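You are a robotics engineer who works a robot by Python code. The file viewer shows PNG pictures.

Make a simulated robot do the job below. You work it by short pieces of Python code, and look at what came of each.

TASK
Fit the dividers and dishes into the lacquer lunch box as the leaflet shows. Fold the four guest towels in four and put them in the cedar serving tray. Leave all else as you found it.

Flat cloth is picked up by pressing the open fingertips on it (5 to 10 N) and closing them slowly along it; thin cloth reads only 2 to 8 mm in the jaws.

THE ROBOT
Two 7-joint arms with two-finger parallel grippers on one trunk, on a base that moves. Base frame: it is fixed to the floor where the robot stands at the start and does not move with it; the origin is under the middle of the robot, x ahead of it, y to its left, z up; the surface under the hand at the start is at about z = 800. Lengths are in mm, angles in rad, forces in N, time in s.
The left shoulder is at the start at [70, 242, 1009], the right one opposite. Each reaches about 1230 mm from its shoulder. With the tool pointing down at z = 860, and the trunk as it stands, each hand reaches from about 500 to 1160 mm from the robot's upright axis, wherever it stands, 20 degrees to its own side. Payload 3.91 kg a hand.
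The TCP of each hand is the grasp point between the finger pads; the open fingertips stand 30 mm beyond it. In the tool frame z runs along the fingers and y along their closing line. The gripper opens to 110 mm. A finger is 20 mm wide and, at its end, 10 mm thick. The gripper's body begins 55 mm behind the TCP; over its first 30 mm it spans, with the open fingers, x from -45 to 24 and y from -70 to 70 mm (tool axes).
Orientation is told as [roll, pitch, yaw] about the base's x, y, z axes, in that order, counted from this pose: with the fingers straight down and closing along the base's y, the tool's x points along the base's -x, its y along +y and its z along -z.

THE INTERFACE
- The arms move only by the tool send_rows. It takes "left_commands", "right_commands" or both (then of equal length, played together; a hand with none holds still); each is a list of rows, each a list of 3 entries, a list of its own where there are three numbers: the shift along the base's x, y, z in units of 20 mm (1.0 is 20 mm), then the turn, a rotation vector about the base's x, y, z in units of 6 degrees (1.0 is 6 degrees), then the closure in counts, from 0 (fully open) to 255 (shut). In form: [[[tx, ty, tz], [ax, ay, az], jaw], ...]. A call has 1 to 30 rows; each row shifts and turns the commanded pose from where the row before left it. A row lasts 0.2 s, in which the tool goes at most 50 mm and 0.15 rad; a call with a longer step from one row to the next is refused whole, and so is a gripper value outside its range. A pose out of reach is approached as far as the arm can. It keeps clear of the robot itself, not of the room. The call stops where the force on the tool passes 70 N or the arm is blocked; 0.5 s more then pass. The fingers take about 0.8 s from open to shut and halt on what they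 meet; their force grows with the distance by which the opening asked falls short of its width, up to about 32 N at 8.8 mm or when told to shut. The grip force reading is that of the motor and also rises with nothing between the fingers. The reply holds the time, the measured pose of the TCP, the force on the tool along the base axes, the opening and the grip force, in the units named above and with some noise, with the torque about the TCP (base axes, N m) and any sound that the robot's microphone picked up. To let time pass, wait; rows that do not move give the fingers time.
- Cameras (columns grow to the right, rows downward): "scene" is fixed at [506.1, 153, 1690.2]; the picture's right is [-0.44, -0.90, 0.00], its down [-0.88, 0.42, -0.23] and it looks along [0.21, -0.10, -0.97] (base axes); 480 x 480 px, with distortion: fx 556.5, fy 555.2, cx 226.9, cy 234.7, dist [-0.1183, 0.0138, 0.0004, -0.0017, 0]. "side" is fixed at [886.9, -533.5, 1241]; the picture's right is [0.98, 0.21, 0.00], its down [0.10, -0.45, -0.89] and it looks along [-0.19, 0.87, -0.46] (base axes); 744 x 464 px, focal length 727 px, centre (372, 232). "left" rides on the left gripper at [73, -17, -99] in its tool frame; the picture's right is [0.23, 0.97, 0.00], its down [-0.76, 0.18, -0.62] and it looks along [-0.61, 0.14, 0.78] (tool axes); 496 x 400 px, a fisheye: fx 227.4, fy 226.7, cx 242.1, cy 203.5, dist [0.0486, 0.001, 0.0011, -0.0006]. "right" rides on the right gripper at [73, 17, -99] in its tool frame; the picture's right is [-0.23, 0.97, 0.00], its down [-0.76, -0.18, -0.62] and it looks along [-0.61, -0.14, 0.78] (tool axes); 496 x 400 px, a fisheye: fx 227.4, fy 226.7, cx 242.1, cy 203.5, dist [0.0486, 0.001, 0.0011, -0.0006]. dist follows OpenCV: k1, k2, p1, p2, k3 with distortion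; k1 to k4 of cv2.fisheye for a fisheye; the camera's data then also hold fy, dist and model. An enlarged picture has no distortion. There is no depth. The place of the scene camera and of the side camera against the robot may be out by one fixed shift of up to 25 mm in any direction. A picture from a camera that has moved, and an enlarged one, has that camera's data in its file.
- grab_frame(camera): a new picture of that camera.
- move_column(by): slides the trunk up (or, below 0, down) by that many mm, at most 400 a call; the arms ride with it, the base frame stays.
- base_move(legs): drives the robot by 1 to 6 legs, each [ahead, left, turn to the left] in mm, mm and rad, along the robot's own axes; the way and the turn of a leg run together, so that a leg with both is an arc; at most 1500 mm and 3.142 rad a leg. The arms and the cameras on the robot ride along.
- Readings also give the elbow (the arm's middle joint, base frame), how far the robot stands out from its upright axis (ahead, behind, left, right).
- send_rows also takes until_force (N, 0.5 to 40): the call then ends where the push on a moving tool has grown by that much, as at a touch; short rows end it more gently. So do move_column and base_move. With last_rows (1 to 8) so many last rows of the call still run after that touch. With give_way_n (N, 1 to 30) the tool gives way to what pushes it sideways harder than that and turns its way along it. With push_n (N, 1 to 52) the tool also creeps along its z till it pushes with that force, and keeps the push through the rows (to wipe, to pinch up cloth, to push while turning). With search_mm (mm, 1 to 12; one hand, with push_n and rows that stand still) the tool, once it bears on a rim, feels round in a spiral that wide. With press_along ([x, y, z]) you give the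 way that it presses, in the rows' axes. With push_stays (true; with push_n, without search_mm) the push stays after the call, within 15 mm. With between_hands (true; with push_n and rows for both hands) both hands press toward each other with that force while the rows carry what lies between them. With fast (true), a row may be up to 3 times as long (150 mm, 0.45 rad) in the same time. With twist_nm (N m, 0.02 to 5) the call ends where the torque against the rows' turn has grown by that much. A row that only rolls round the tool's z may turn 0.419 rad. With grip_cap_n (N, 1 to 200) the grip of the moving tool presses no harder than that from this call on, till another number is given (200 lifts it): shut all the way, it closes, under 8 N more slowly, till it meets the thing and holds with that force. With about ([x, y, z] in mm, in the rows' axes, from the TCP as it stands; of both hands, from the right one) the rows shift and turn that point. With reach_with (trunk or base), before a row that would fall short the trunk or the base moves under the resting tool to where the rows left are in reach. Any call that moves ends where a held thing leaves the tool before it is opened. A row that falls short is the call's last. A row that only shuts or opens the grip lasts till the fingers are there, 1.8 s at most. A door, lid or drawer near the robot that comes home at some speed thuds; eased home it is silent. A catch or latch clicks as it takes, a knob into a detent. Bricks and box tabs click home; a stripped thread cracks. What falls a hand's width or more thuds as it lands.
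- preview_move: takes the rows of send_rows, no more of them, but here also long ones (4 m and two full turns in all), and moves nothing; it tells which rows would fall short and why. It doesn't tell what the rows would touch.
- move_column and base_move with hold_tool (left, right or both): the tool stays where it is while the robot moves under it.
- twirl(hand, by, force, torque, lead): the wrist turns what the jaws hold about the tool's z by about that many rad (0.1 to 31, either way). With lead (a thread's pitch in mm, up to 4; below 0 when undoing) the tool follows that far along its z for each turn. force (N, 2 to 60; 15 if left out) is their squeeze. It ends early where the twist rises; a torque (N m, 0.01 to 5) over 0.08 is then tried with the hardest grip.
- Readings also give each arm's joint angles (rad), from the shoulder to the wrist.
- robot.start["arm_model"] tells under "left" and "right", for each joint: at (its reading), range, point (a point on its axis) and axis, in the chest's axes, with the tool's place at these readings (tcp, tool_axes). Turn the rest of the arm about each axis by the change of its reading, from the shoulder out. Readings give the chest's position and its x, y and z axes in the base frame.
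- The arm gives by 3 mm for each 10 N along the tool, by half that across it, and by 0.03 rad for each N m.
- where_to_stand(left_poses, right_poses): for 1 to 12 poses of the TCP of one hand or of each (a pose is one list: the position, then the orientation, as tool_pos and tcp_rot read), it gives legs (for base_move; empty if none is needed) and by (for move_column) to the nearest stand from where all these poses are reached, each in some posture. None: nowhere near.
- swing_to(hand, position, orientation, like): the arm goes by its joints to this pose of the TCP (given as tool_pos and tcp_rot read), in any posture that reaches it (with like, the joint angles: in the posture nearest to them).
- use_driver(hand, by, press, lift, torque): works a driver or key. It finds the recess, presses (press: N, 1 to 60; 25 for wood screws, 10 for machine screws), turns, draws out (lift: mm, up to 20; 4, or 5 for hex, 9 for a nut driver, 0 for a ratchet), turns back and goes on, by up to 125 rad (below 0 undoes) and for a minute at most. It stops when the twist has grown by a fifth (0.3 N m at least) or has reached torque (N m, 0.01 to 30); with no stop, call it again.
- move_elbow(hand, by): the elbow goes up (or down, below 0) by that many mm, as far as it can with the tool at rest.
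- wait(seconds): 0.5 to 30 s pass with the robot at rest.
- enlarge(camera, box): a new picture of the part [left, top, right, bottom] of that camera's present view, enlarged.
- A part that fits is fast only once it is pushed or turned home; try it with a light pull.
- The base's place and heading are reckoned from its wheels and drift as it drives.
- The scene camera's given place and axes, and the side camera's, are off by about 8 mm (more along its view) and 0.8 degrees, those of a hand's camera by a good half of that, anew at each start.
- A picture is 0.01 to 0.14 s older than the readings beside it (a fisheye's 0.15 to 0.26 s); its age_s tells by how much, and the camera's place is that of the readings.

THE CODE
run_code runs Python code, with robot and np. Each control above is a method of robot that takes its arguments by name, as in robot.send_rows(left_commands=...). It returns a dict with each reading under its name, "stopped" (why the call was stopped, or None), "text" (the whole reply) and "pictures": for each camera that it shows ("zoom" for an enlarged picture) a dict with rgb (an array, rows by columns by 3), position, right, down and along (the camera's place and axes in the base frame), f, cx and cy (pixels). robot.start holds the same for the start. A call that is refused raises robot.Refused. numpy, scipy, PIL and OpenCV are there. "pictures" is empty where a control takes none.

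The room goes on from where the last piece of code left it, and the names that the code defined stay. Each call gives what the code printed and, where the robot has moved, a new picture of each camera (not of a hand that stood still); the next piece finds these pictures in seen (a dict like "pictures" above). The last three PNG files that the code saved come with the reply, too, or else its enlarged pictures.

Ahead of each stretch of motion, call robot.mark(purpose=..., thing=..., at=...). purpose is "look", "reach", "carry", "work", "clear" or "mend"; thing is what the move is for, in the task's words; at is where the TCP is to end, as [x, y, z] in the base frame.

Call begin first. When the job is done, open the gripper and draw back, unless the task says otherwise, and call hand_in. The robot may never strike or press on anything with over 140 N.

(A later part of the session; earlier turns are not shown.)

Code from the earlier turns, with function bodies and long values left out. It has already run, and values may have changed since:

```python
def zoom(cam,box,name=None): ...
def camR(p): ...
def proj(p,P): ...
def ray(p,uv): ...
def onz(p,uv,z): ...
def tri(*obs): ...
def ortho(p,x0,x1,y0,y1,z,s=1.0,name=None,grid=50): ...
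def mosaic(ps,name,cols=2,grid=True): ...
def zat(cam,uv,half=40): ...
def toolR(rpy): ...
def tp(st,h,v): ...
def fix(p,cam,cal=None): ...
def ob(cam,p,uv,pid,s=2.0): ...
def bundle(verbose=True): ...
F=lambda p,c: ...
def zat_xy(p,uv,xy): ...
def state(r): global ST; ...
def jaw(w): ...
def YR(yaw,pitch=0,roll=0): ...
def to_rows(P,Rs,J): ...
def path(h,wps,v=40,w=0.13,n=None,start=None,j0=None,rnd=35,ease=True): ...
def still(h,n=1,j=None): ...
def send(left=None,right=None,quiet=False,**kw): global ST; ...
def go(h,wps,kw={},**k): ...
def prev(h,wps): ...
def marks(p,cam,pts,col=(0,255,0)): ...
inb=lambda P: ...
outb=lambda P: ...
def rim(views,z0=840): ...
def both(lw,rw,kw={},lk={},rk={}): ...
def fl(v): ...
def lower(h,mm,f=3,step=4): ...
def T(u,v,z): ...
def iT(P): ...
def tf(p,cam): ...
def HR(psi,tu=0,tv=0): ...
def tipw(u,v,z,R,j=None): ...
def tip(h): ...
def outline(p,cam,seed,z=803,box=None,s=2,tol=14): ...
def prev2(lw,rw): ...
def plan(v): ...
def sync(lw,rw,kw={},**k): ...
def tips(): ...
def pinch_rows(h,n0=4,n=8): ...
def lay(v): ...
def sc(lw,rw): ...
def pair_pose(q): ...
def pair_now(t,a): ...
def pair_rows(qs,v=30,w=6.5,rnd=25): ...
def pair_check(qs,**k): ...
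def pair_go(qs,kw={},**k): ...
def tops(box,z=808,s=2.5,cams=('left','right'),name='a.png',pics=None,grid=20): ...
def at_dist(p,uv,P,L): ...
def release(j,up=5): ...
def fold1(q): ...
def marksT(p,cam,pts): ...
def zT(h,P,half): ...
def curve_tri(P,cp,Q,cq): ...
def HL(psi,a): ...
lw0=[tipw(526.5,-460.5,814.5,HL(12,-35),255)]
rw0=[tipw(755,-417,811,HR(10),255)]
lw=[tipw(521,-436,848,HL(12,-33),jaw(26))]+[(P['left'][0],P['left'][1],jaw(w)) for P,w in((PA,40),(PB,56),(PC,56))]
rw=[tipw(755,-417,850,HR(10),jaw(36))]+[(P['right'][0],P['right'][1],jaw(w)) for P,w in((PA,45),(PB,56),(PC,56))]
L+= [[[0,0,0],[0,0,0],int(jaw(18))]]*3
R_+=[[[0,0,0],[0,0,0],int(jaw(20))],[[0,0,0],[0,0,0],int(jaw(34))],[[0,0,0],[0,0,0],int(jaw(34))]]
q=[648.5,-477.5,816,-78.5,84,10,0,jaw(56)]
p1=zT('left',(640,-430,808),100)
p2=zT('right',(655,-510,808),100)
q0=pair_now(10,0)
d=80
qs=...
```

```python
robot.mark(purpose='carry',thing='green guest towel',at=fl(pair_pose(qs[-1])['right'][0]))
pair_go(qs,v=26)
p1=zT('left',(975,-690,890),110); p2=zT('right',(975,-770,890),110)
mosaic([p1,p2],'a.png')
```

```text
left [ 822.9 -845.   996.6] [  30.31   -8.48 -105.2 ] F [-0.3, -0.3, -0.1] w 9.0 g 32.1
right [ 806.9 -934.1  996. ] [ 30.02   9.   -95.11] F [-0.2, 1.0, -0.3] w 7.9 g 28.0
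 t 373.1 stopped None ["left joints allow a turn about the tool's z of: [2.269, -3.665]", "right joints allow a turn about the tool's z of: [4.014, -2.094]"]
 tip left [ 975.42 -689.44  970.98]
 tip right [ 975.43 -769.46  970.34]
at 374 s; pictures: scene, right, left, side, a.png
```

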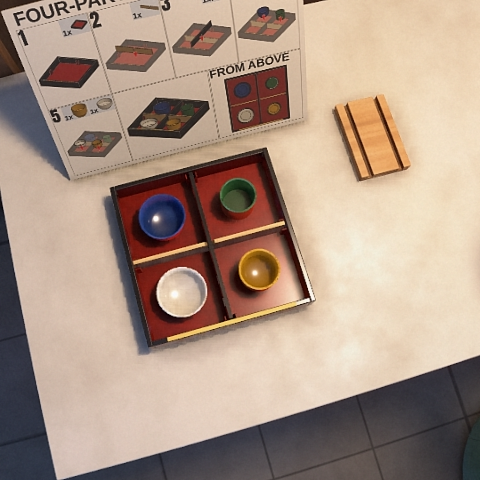

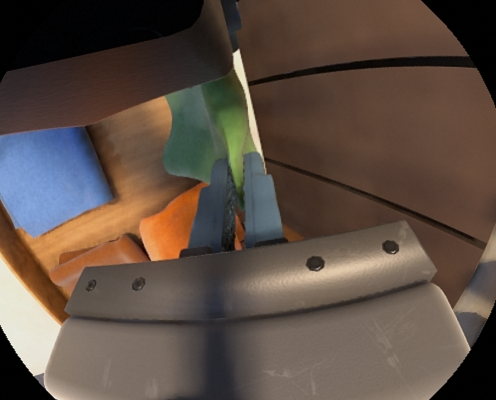

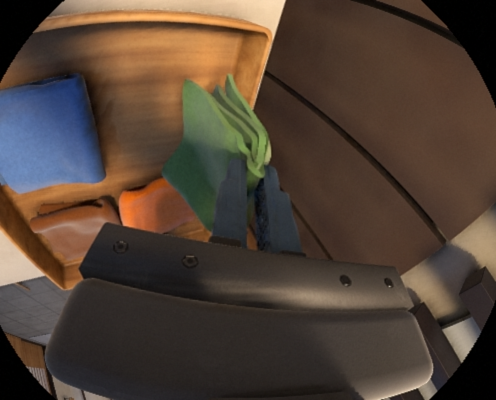

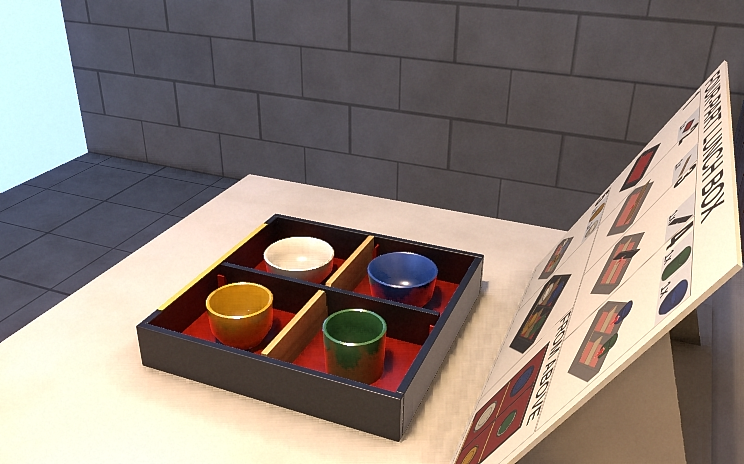

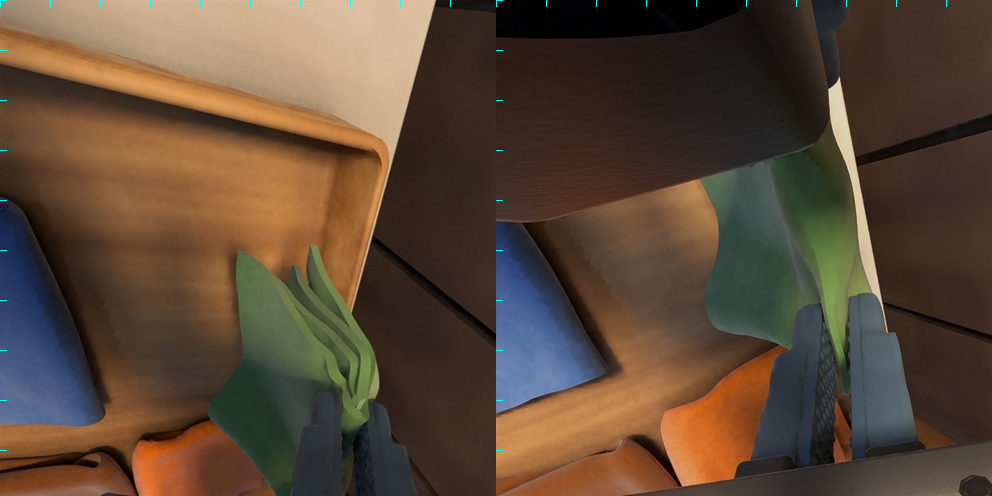

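```python
A=tf(p1,'left');B=tf(p2,'right')
print('near half, fold-side corner',tri((A,(210,410)),(B,(709-496,318))))
print('blue corner',tri((A,(103,418)),(B,(610-496,372))))
print('orange corner',tri((A,(135,445)),(B,(663-496,412))))
for nm,uv in(('near outer',(239,251)),('near inner',(290,275)),('far inner',(297,265)),('far outer',(314,244))):
    print(nm,onz(A,uv,850).round(),onz(A,uv,865).round())
tops((780,1060,-860,-600),z=825,s=3,cams=('left','right'))
```

```text
near half, fold-side corner (array([ 938.31, -777.88,  860.39]), [0.5, 0.5])
blue corner (array([ 870.13, -796.1 ,  833.01]), [2.1, 2.1])
orange corner (array([ 884.61, -837.66,  825.16]), [2.3, 2.3])
near outer [ 962. -671.  850.] [ 957. -666.  865.]
near inner [ 994. -683.  850.] [ 988. -677.  865.]
far inner [ 998. -677.  850.] [ 991. -671.  865.]
far outer [1008. -665.  850.] [1000. -660.  865.]
at 374 s; pictures: a.png
```

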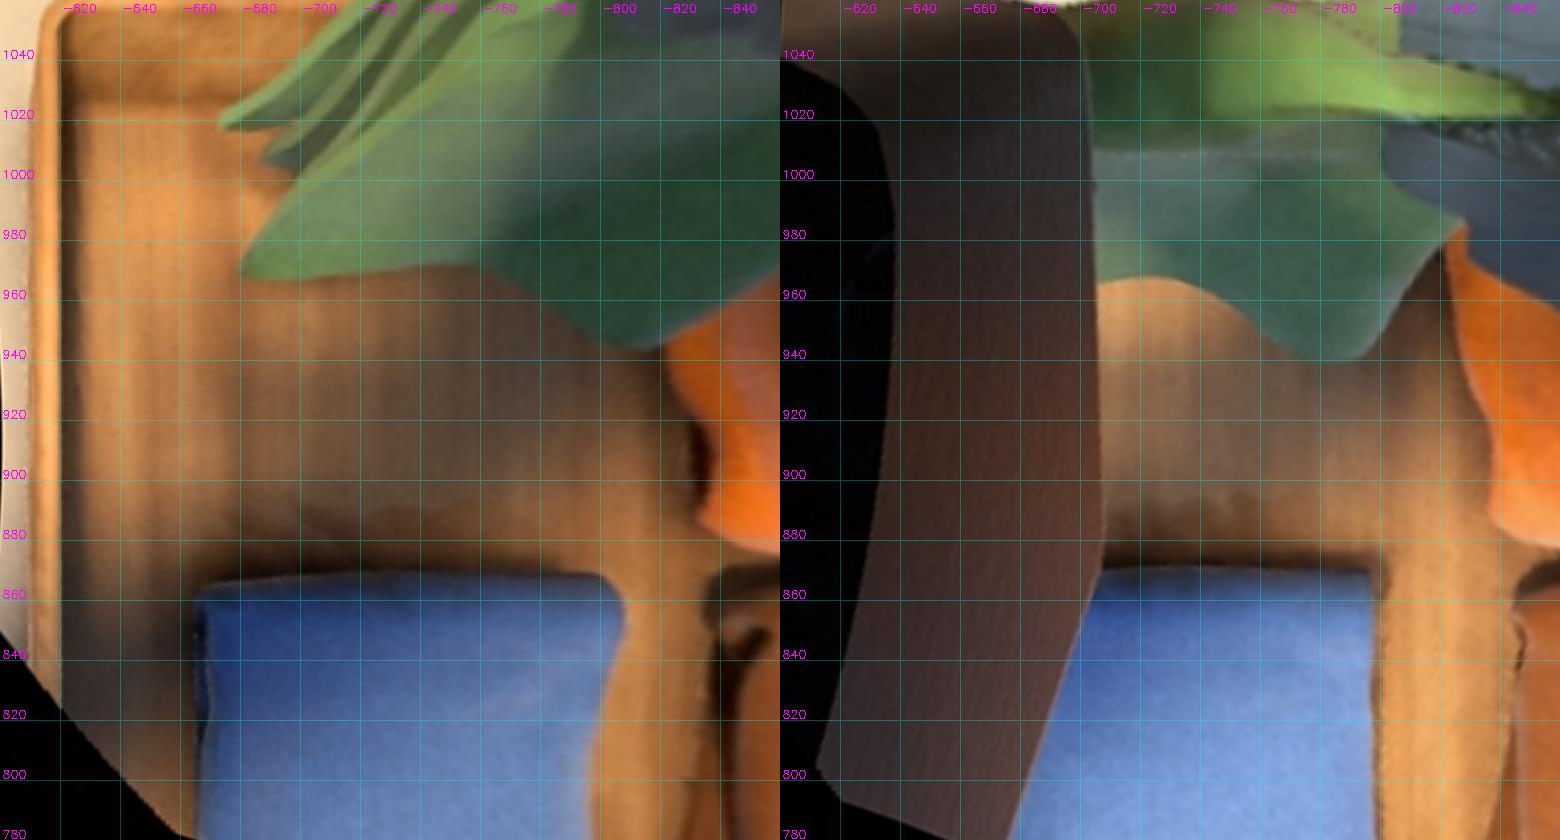

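```python
cv=-729
qs=[pair_now(10,30),[976,cv,952,-90,d,10,31,255],[992,cv,925,-90,d,10,33,255],[1038,cv,932,-90,d,10,33,255],[1036,cv,905,-90,d,10,33,255]]
print(pair_check(qs,v=16))
robot.mark(purpose='carry',thing='green guest towel',at=fl(pair_pose([893,cv,826,-90,d,10,28])['right'][0]))
pair_go(qs,v=16,rnd=15)
p1=zT('left',(1010,-680,850),90); p2=zT('right',(1000,-770,850),100)
mosaic([p1,p2],'a.png')
```

```text
(10, 'every row is in reach')
left [ 880.2 -855.9  930.7] [  33.4    -8.31 -105.71] F [-0.3, 0.2, 0.0] w 9.0 g 32.4
right [ 864.8 -944.7  930.6] [ 33.52   8.59 -94.82] F [-0.3, 0.7, -0.2] w 7.9 g 28.1
 t 376.5 stopped None ["left joints allow a turn about the tool's z of: [2.269, -3.84]", "right joints allow a turn about the tool's z of: [4.189, -1.92]"]
 tip left [1035.09 -689.98  905.92]
 tip right [1035.84 -769.64  905.87]
at 376 s; pictures: scene, right, left, side, a.png
```

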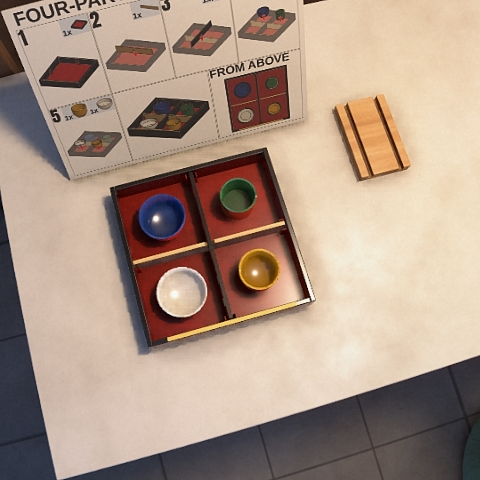

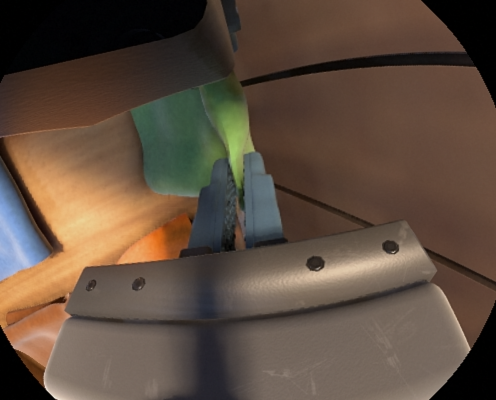

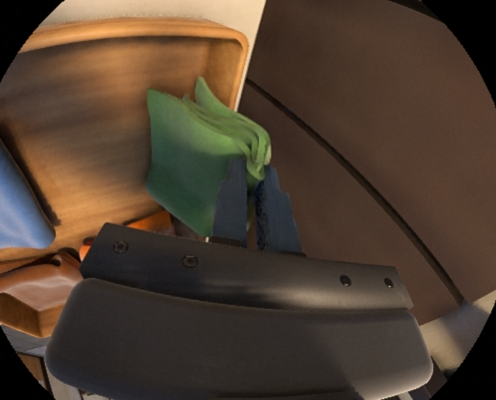

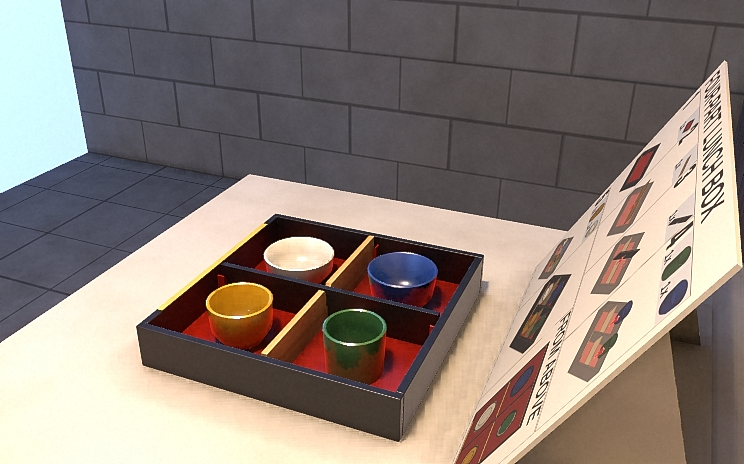

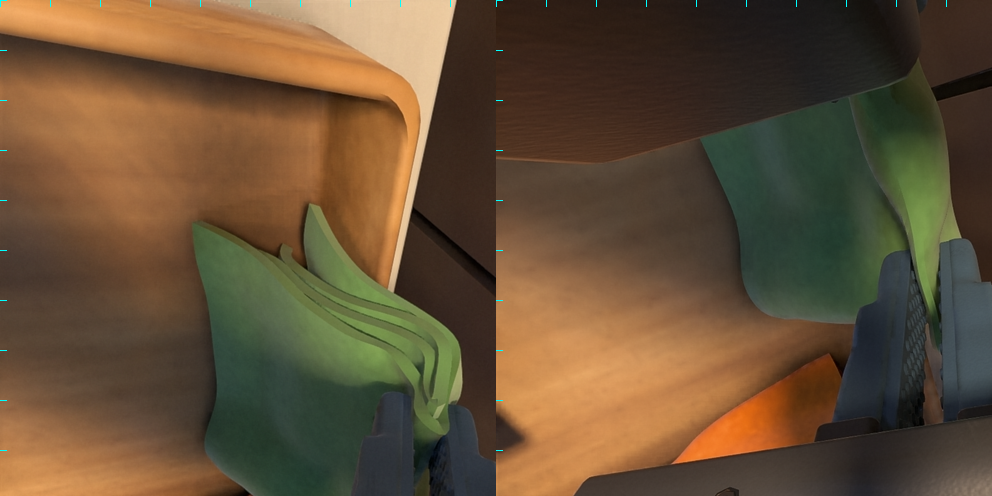

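```python
A=tf(p1,'left');B=tf(p2,'right')
for nm,uv in(('near outer',(193,224)),('near outer mid',(215,380)),('near fold-side',(205,448)),('near inner',(283,246)),('far outer',(311,204))):
    print(nm,onz(A,uv,811).round(),onz(A,uv,820).round())
print(tri((A,(207,452)),(B,(752-496,305))))
curve_tri(A,[(200,270),(212,320),(215,380),(205,440)],B,[(204,137),(225,190),(240,225),(243,270),(256,305)])
```

```text
near outer [ 987. -668.  811.] [ 985. -665.  820.]
near outer mid [ 988. -737.  811.] [ 987. -730.  820.]
near fold-side [ 980. -781.  811.] [ 978. -771.  820.]
near inner [1020. -676.  811.] [1017. -672.  820.]
far outer [1031. -660.  811.] [1027. -657.  820.]
(array([ 980.53, -786.93,  808.27]), [0.2, 0.2])
(200, 270) [ 994.9 -708.9  763.6] [1.4, 1.4]
(212, 320) [ 991.2 -711.   803.3] [0.2, 0.2]
(215, 380) [ 989.4 -741.1  806.3] [0.0, 0.0]
(205, 440) [ 981.  -779.5  806.4] [0.0, 0.0]
at 376 s; pictures: none, as the robot has not moved
```

```python
qs=[pair_now(10,33),[995,cv,907,-90,d,10,33,255],[958,cv,897,-90,d,10,32,255],[940,cv,880,-90,d,10,31,255]]
pair_go(qs,v=16,rnd=15)
p1=zT('left',(980,-675,835),90); p2=zT('right',(960,-770,835),110)
mosaic([p1,p2],'a.png')
```

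```text
left [ 787.9 -837.6  905.9] [  31.68   -8.59 -105.71] F [-0.1, -0.4, 0.2] w 9.0 g 31.6
right [ 770.9 -926.7  906. ] [ 31.8    8.48 -95.11] F [-0.3, 1.3, -0.2] w 7.9 g 27.5
 t 378.5 stopped None ["left joints allow a turn about the tool's z of: [2.443, -4.189]", "right joints allow a turn about the tool's z of: [3.84, -2.269]"]
 tip left [ 940.23 -688.6   880.66]
 tip right [ 939.5  -768.84  880.78]
at 378 s; pictures: scene, right, left, side, a.png
```

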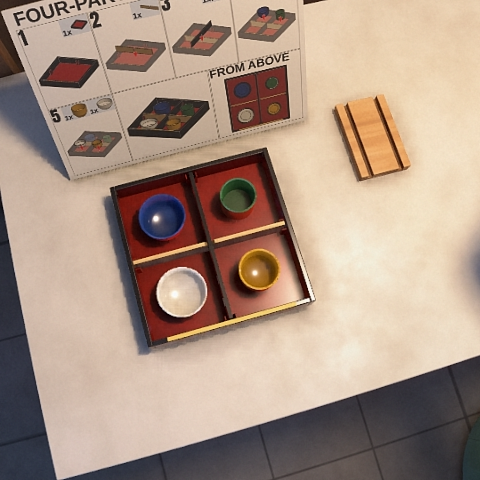

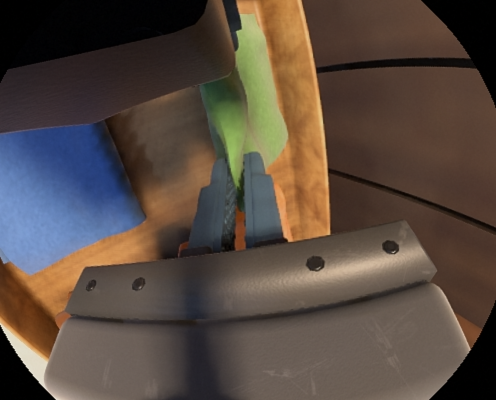

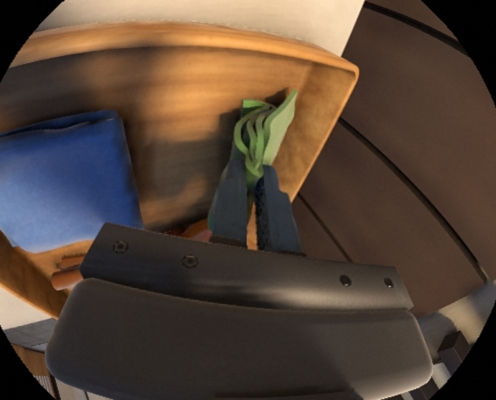

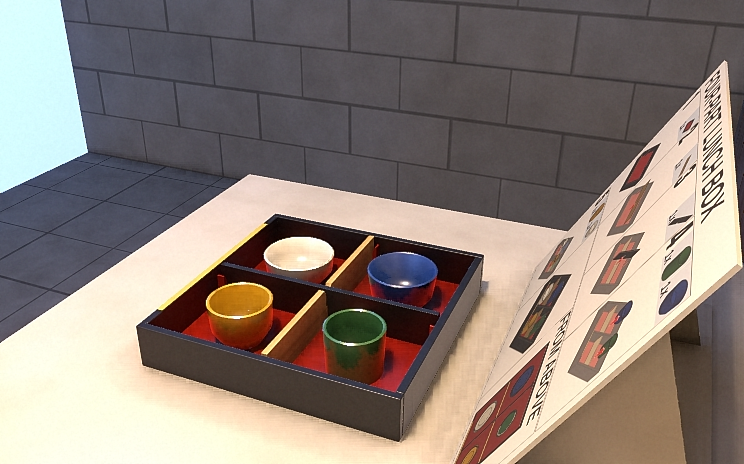

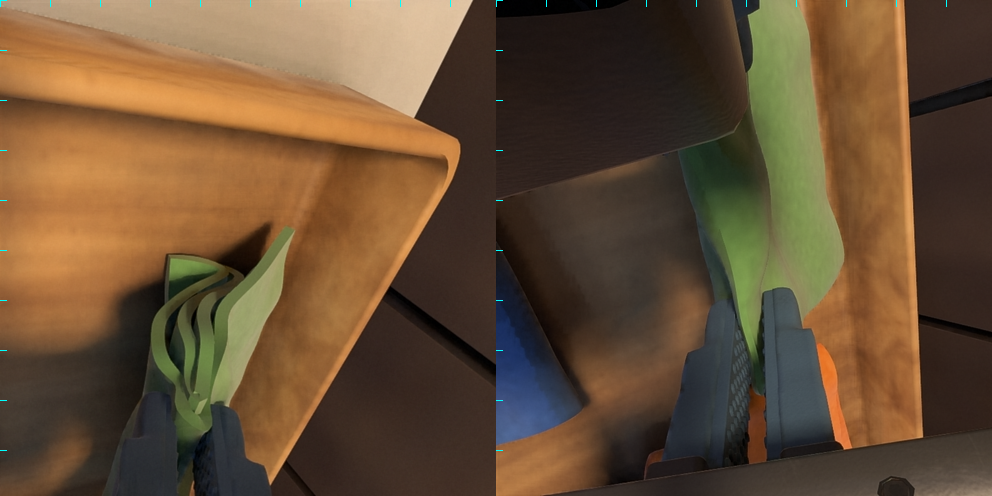

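```python
A=tf(p1,'left');B=tf(p2,'right')
for nm,uv in(('tucked corner',(168,256)),('tucked edge',(166,300)),('U',(243,275)),('far outer',(291,229))):
    print(nm,onz(A,uv,811).round(),onz(A,uv,820).round())
print('far fold side',onz(B,(843-496,262),815).round(),onz(B,(843-496,262),825).round())
p3=zT('left',(990,-675,820),35); p4=zT('right',(985,-780,820),50)
mosaic([p3,p4],'a.png')
```

```text
tucked corner [ 965. -669.  811.] [ 959. -665.  820.]
tucked edge [ 969. -688.  811.] [ 963. -682.  820.]
U [1006. -678.  811.] [ 997. -673.  820.]
far outer [1023. -658.  811.] [1014. -654.  820.]
far fold side [1031. -783.  815.] [1023. -780.  825.]
at 378 s; pictures: a.png
```

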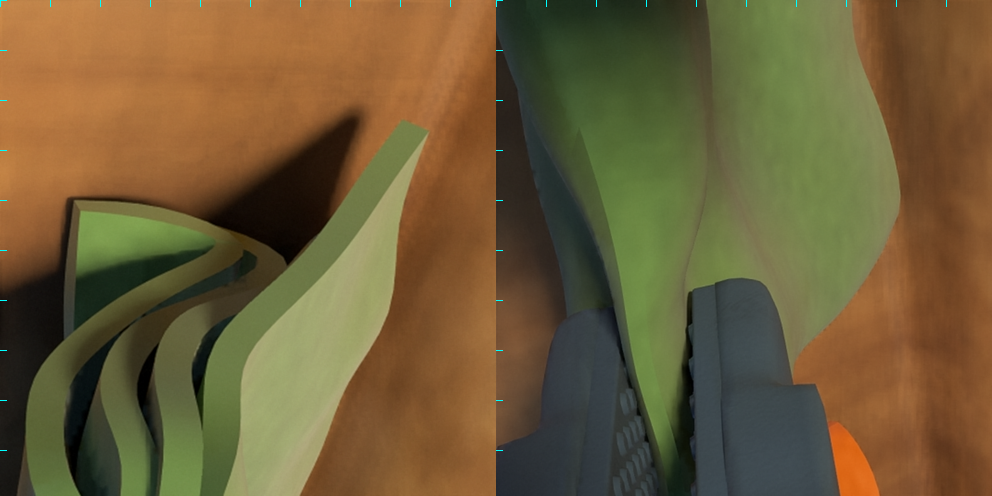

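```python
qs=[pair_now(10,31),[965,cv,922,-90,d,10,32,255],[1000,cv,939,-90,d,10,33,255],[1036,cv,938,-90,d,10,33,255]]
robot.mark(purpose='mend',thing='green guest towel',at=fl(pair_pose(qs[-1])['right'][0]))
pair_go(qs,v=18,rnd=20)
p1=zT('left',(1015,-680,850),70); p2=zT('right',(1005,-770,850),90)
mosaic([p1,p2],'a.png')
```

```text
left [ 881.2 -855.1  963.1] [  33.17   -8.48 -105.48] F [-0.7, 0.1, 0.0] w 9.0 g 32.0
right [ 865.  -943.7  963. ] [ 33.29   8.02 -94.6 ] F [-0.3, 0.6, -0.1] w 7.9 g 27.9
 t 380.6 stopped None ["left joints allow a turn about the tool's z of: [2.094, -3.84]", "right joints allow a turn about the tool's z of: [4.189, -1.92]"]
 tip left [1035.84 -689.03  938.26]
 tip right [1035.76 -768.81  938.17]
at 381 s; pictures: scene, right, left, side, a.png
```

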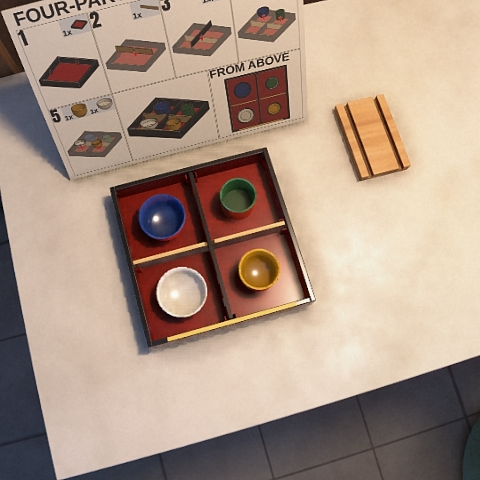

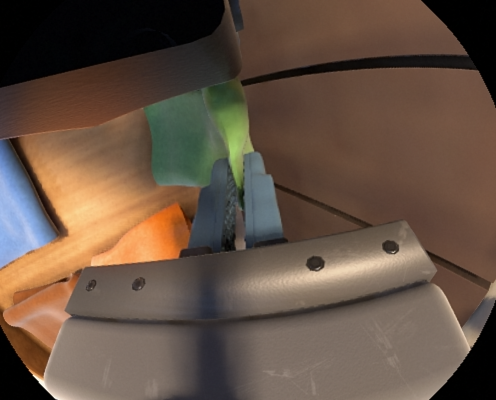

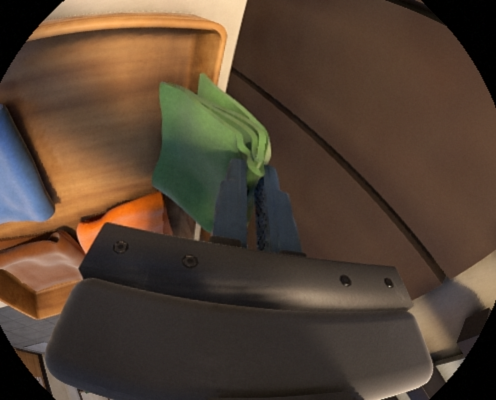

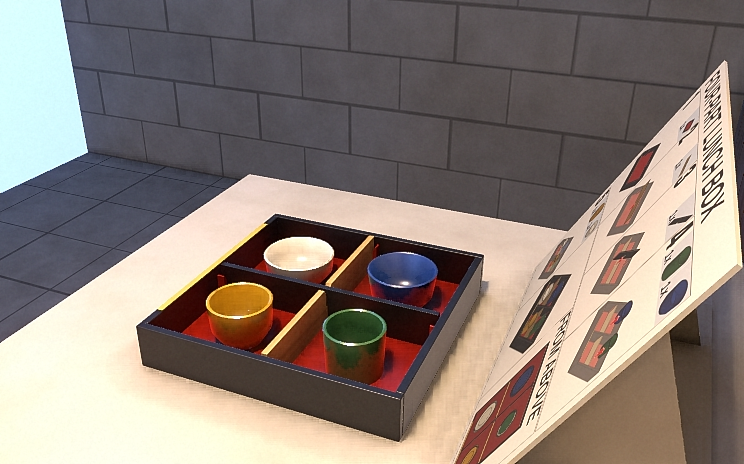

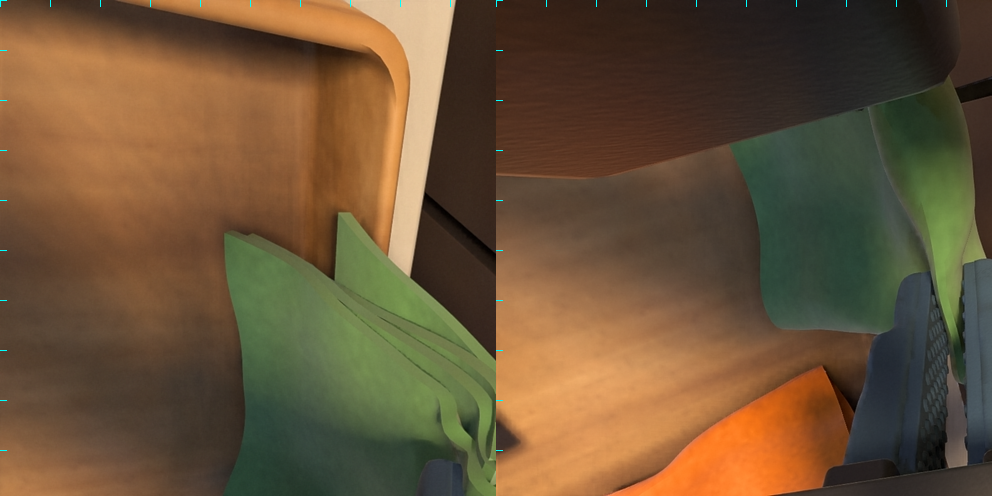

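```python
p3=zT('left',(1000,-750,825),45); A3=tf(p3,'left'); A=tf(p1,'left'); B=tf(p2,'right')
curve_tri(A,[(238,330),(244,400),(238,460)],B,[(232,146),(252,190),(263,230),(264,290),(270,318),(284,328)])
for nm,uv in(('near outer',(226,233)),('near inner',(250,235)),('far outer',(339,213))):
    print(nm,onz(A,uv,815).round(),onz(A,uv,825).round(),onz(A,uv,835).round())
mosaic([p3,zT('left',(1012,-672,830),25)],'a.png')
```

```text
(238, 330) [1007.3 -713.1  805.6] [1.7, 1.7]
(244, 400) [1003.1 -726.2  832.2] [0.0, 0.0]
(238, 460) [ 998.8 -752.7  834.6] [0.0, 0.0]
near outer [1005. -674.  815.] [1002. -670.  825.] [1000. -666.  835.]
near inner [1012. -674.  815.] [1010. -670.  825.] [1007. -666.  835.]
far outer [1044. -666.  815.] [1039. -662.  825.] [1035. -659.  835.]
at 381 s; pictures: a.png
```

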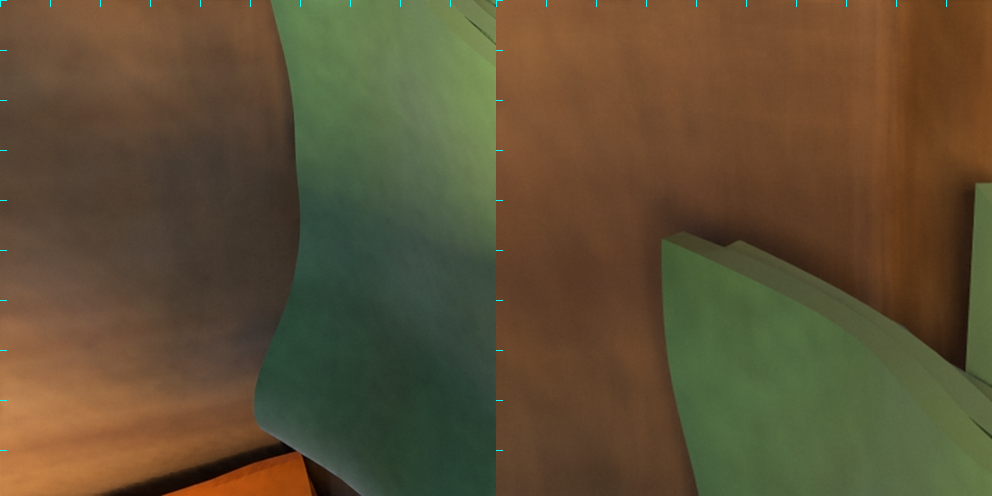

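```python
qs=[pair_now(10,33),[1036,cv,916,-90,d,10,33,255],[1003,cv,920,-90,d,10,33,255],[972,cv,917,-90,d,10,33,255],[942,cv,904,-90,d,10,33,255]]
robot.mark(purpose='carry',thing='green guest towel',at=fl(pair_pose([893,cv,826,-90,d,10,28])['right'][0]))
pair_go(qs,v=13,rnd=8)
p1=zT('left',(985,-675,835),55); p2=zT('right',(975,-770,835),80)
mosaic([p1,p2],'a.png')
```

```text
left [ 788.7 -837.8  927.5] [  33.58   -8.59 -105.88] F [-0.2, -0.2, -0.1] w 9.0 g 31.6
right [ 773.3 -927.4  928. ] [ 33.29   8.71 -95.  ] F [0.0, 1.5, 0.0] w 7.9 g 27.9
 t 383.3 stopped None ["left joints allow a turn about the tool's z of: [2.443, -4.189]", "right joints allow a turn about the tool's z of: [3.84, -2.269]"]
 tip left [ 941.87 -688.7   902.79]
 tip right [ 942.63 -768.97  903.21]
at 383 s; pictures: scene, right, left, side, a.png
```

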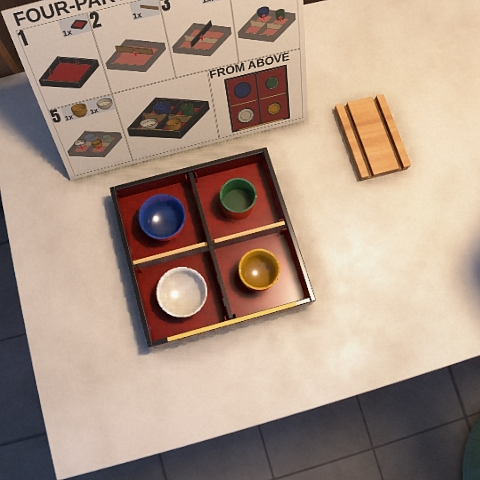

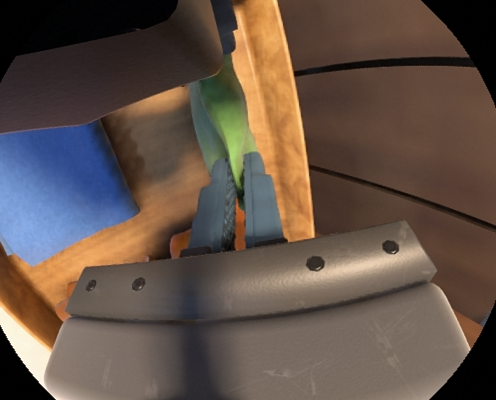

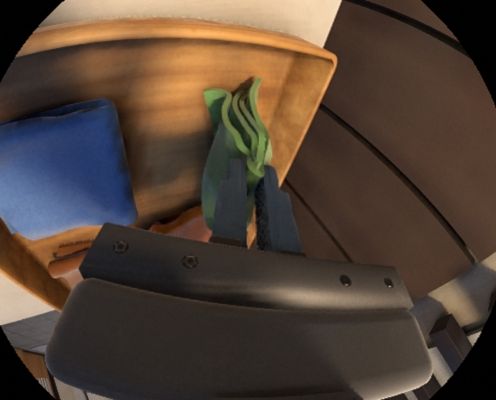

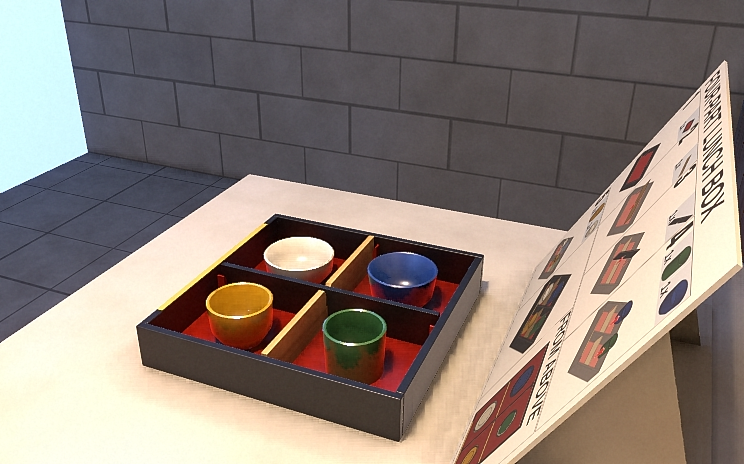

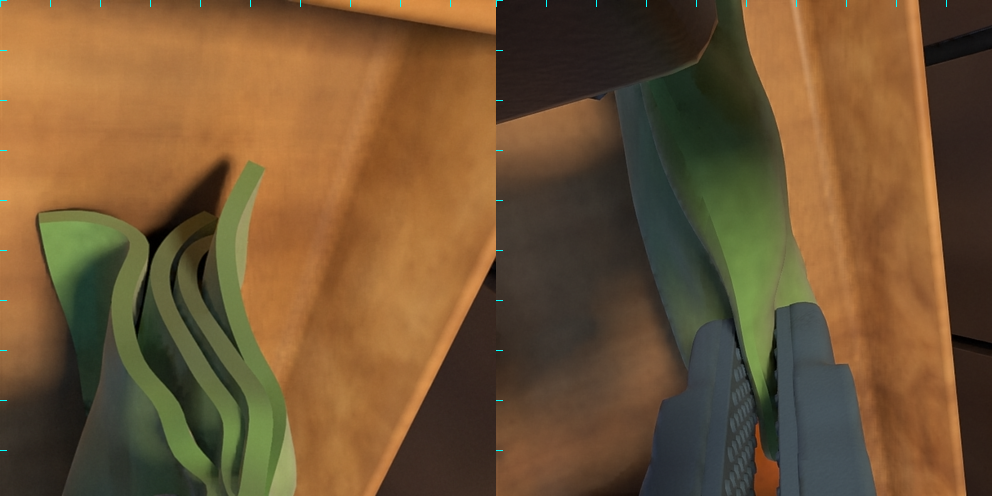

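```python
A=tf(p1,'left');B=tf(p2,'right')
for nm,uv in(('corner',(39,214)),('edge',(62,310)),('edge2',(86,400)),('U',(143,240)),('2nd end',(210,214)),('3rd',(208,240)),('far outer',(255,163))):
    print(nm,onz(A,uv,809).round(),onz(A,uv,818).round(),onz(A,uv,830).round())
print(A['position'])
p3=zT('left',(950,-760,830),45); p4=zT('right',(950,-790,830),50)
mosaic([p3,p4],'a.png')
```

```text
corner [ 943. -671.  809.] [ 939. -667.  818.] [ 933. -662.  830.]
edge [ 951. -694.  809.] [ 947. -689.  818.] [ 941. -682.  830.]
edge2 [ 962. -722.  809.] [ 957. -715.  818.] [ 950. -706.  830.]
U [ 971. -677.  809.] [ 966. -673.  818.] [ 958. -667.  830.]
2nd end [ 990. -671.  809.] [ 983. -667.  818.] [ 974. -661.  830.]
3rd [ 991. -677.  809.] [ 984. -673.  818.] [ 976. -667.  830.]
far outer [ 999. -658.  809.] [ 992. -655.  818.] [ 983. -651.  830.]
[ 860.66 -592.01  988.01]
at 383 s; pictures: a.png
```

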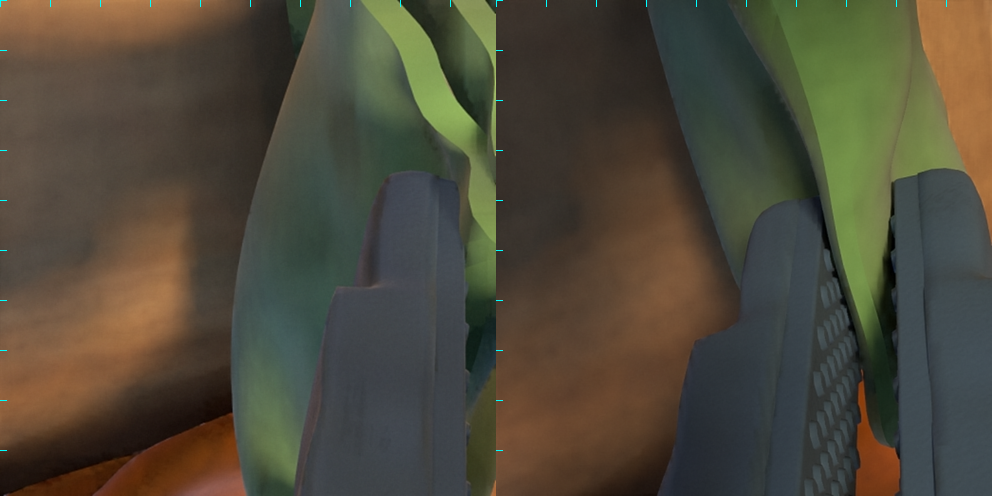

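```python
qs=[pair_now(10,33),[921,cv,917,-90,d,10,33,255]]
robot.mark(purpose='mend',thing='green guest towel',at=fl(pair_pose(qs[-1])['right'][0]))
pair_go(qs,v=10,rnd=8)
p1=zT('left',(950,-690,840),70); p2=zT('right',(940,-770,835),80)
mosaic([p1,p2],'a.png')
```

```text
left [ 768.5 -834.9  942.1] [  33.17   -8.08 -105.83] F [-0.3, 0.1, -0.1] w 9.0 g 31.8
right [ 752.  -923.2  941.7] [ 33.29   8.08 -95.  ] F [-0.3, 0.7, -0.4] w 7.9 g 27.2
 t 384.6 stopped None ["left joints allow a turn about the tool's z of: [2.443, -4.189]", "right joints allow a turn about the tool's z of: [3.84, -2.269]"]
 tip left [ 921.33 -689.22  917.24]
 tip right [ 920.95 -768.92  916.87]
at 387 s; pictures: scene, right, left, side, a.png
```

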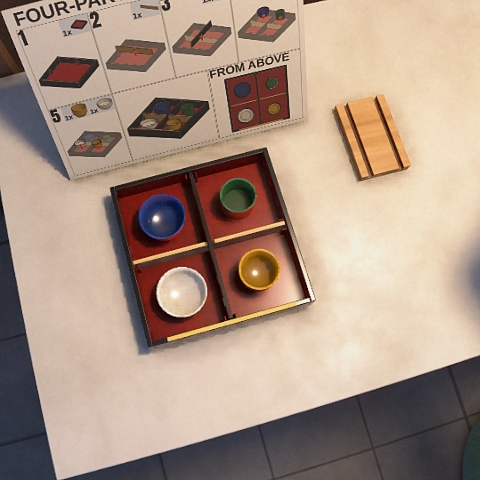

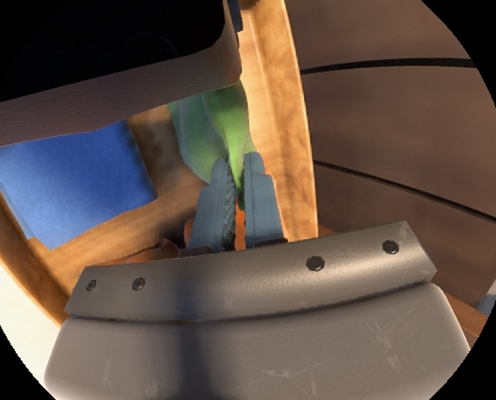

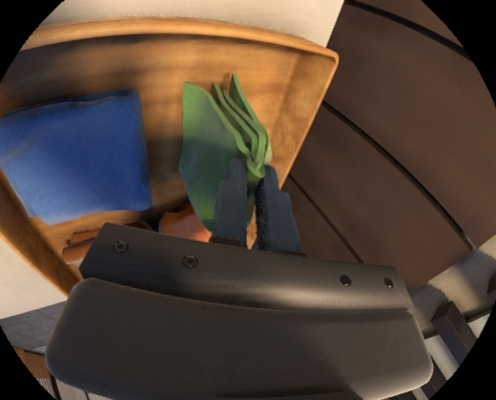

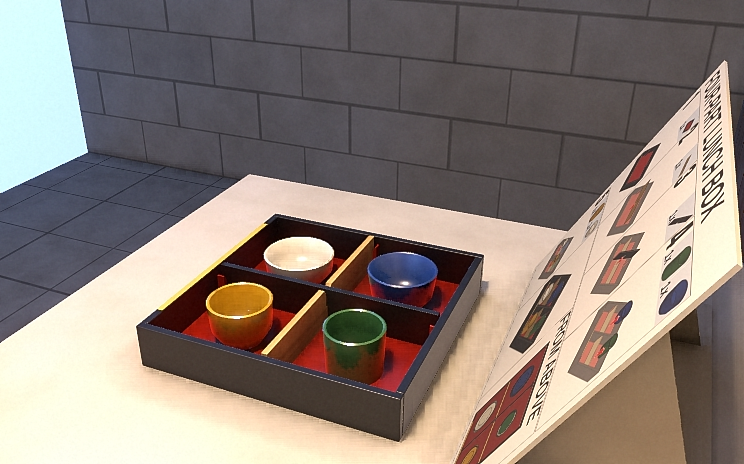

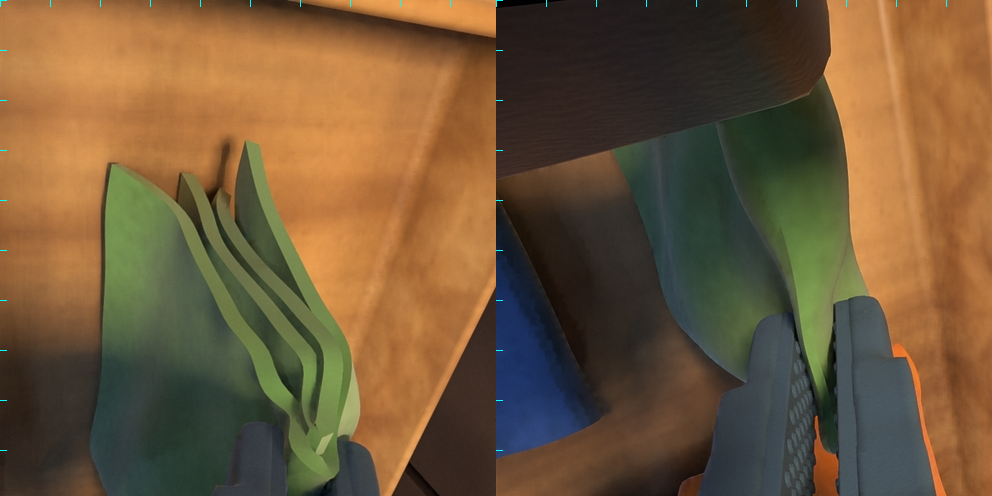

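```python
A=tf(p1,'left');B=tf(p2,'right')
def onv(p,uv,v):
    d_=ray(p,uv)[0]; t=(v-p['position'][1])/d_[1]; return p['position']+t*d_
for nm,uv in(('corner',(110,164)),('edge',(104,260)),('edge2',(99,370)),('2nd end',(183,174)),('3rd',(220,192)),('far outer',(248,142))):
    print(nm,onz(A,uv,809).round(),onz(A,uv,818).round(),onz(A,uv,830).round())
for uv in [(116,166),(150,188),(175,208),(200,250),(230,312),(262,360),(295,425)]:
    print(uv,onv(A,uv,-668).round(),onv(A,uv,-672).round())
p3=zT('left',(915,-672,825),28); p4=zT('right',(900,-760,825),50)
mosaic([p3,p4],'a.png')
```

```text
corner [ 914. -668.  809.] [ 910. -664.  818.] [ 906. -660.  830.]
edge [ 913. -696.  809.] [ 909. -691.  818.] [ 905. -685.  830.]
edge2 [ 912. -737.  809.] [ 909. -730.  818.] [ 904. -722.  830.]
2nd end [ 937. -670.  809.] [ 932. -666.  818.] [ 927. -661.  830.]
3rd [ 951. -675.  809.] [ 945. -671.  818.] [ 939. -666.  830.]
far outer [ 958. -660.  809.] [ 952. -657.  818.] [ 945. -653.  830.]
(116, 166) [ 915. -668.  809.] [ 920. -672.  799.]
(150, 188) [ 920. -668.  823.] [ 924. -672.  814.]
(175, 208) [ 923. -668.  835.] [ 927. -672.  826.]
(200, 250) [ 919. -668.  859.] [ 924. -672.  851.]
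(230, 312) [ 914. -668.  887.] [ 918. -672.  881.]
(262, 360) [ 912. -668.  906.] [ 916. -672.  900.]
(295, 425) [ 908. -668.  927.] [ 911. -672.  922.]
at 387 s; pictures: a.png
```

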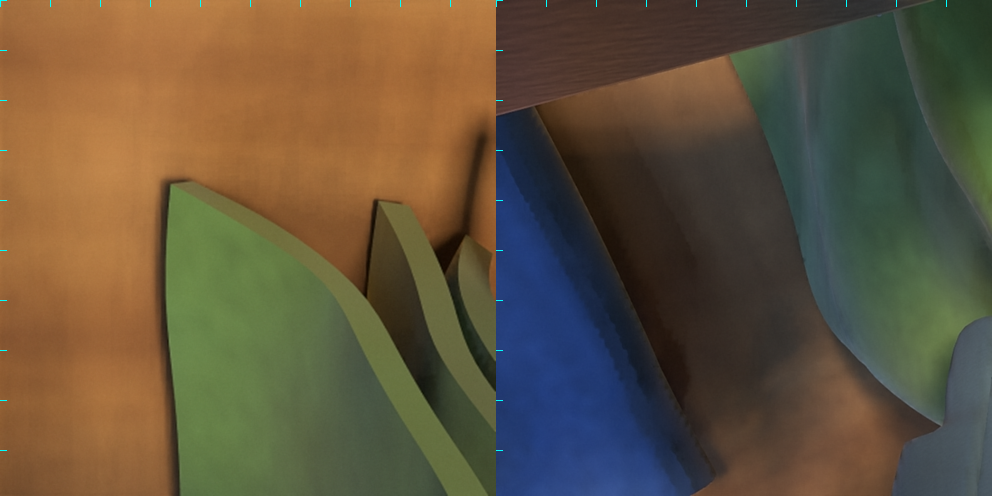

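```python
def pair_steps(qs):
    PP=[pair_pose(q) for q in qs]; o={}
    for h in('left','right'):
        o[h]=to_rows([p[h][0] for p in PP],[p[h][1] for p in PP],[255]*len(PP))
    return o
o=pair_steps([[u,cv,z,-90,d,10,33] for u,z in((921,917),(921,921),(896,917),(876,903),(876,894))])
robot.mark(purpose='carry',thing='green guest towel',at=fl(pair_pose([893,cv,826,-90,d,10,28])['right'][0]))
send(left=o['left'],right=o['right']); tips()
p1=zT('left',(915,-690,835),70); p2=zT('right',(910,-770,835),80)
mosaic([p1,p2],'a.png')
```

```text
left [ 724.3 -826.6  918.7] [  33.17   -8.08 -105.83] F [-0.6, 0.4, 0.1] w 9.0 g 31.9
right [ 707.4 -915.1  918.6] [ 33.29   8.08 -95.  ] F [-0.2, 1.0, -0.3] w 7.9 g 27.6
 t 388.3 stopped None ["left joints allow a turn about the tool's z of: [2.618, -3.491]", "right joints allow a turn about the tool's z of: [3.665, -2.269]"]
 tip left [ 876.36 -688.95  893.84]
 tip right [ 875.62 -768.92  893.77]
at 388 s; pictures: scene, right, left, side, a.png
```

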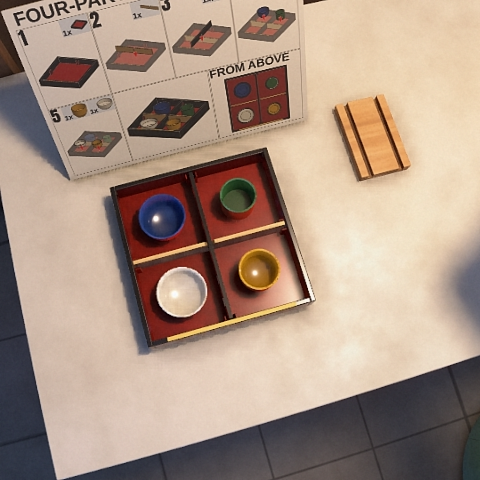

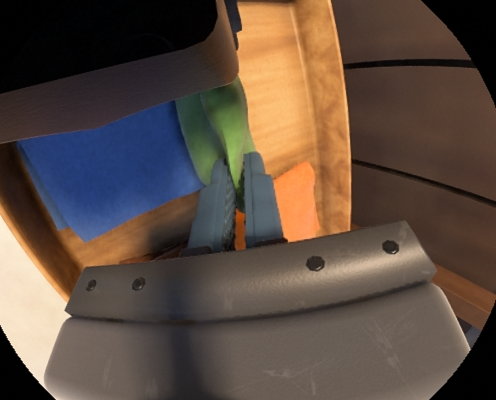

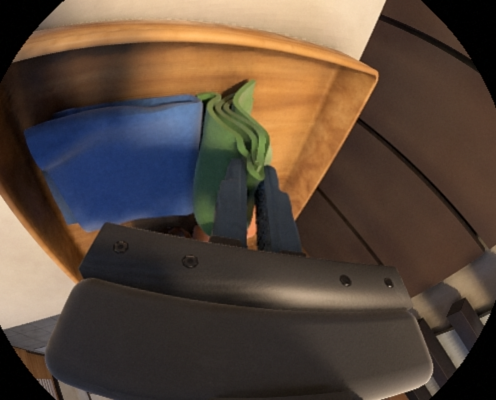

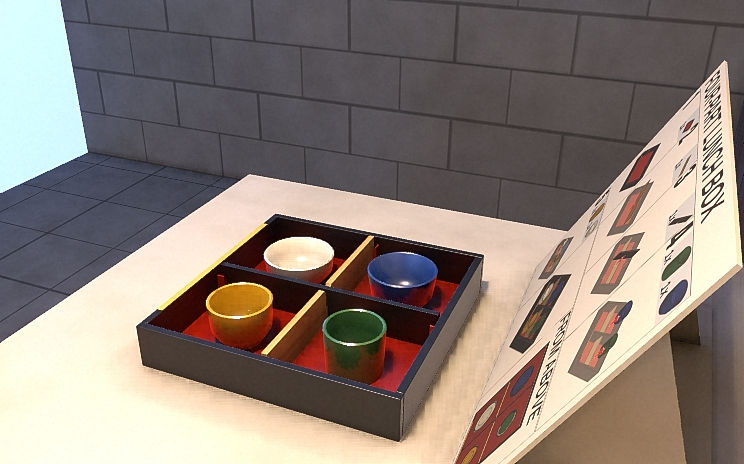

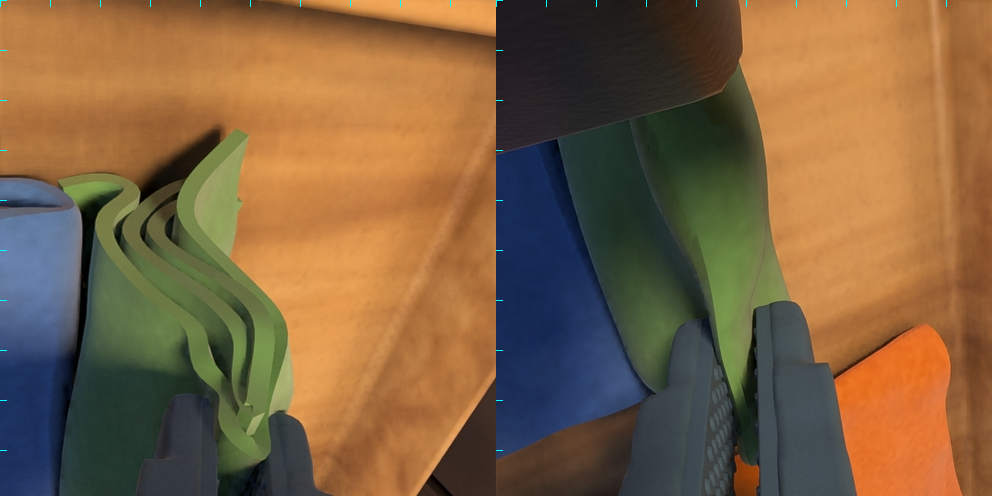

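```python
qs=[pair_now(10,33),[874,cv-3,932,-90,d,10,33,255],[842,cv-6,934,-90,d,10,33,255],[828,cv-6,915,-90,d,10,33,255],[828,cv-6,892,-90,d,10,33,255]]
print(pair_check(qs,v=12,rnd=10))
robot.mark(purpose='mend',thing='green guest towel',at=fl(pair_pose(qs[-1])['right'][0]))
pair_go(qs,v=12,rnd=10)
p1=zT('left',(885,-690,835),70); p2=zT('right',(880,-770,835),80)
mosaic([p1,p2],'a.png')
```

```text
(11, 'every row is in reach')
left [ 675.2 -824.2  917.6] [  33.29   -8.19 -105.42] F [-0.2, -0.1, 0.2] w 9.0 g 31.5
right [ 659.6 -913.   917.3] [ 33.63   8.59 -94.37] F [-0.3, 0.9, -0.1] w 7.9 g 27.8
 t 391.5 stopped None ["left joints allow a turn about the tool's z of: [2.793, -4.189]", "right joints allow a turn about the tool's z of: [3.491, -2.443]"]
 tip left [ 827.7  -695.3   892.78]
 tip right [ 828.29 -775.    892.6 ]
at 392 s; pictures: scene, right, left, side, a.png
```

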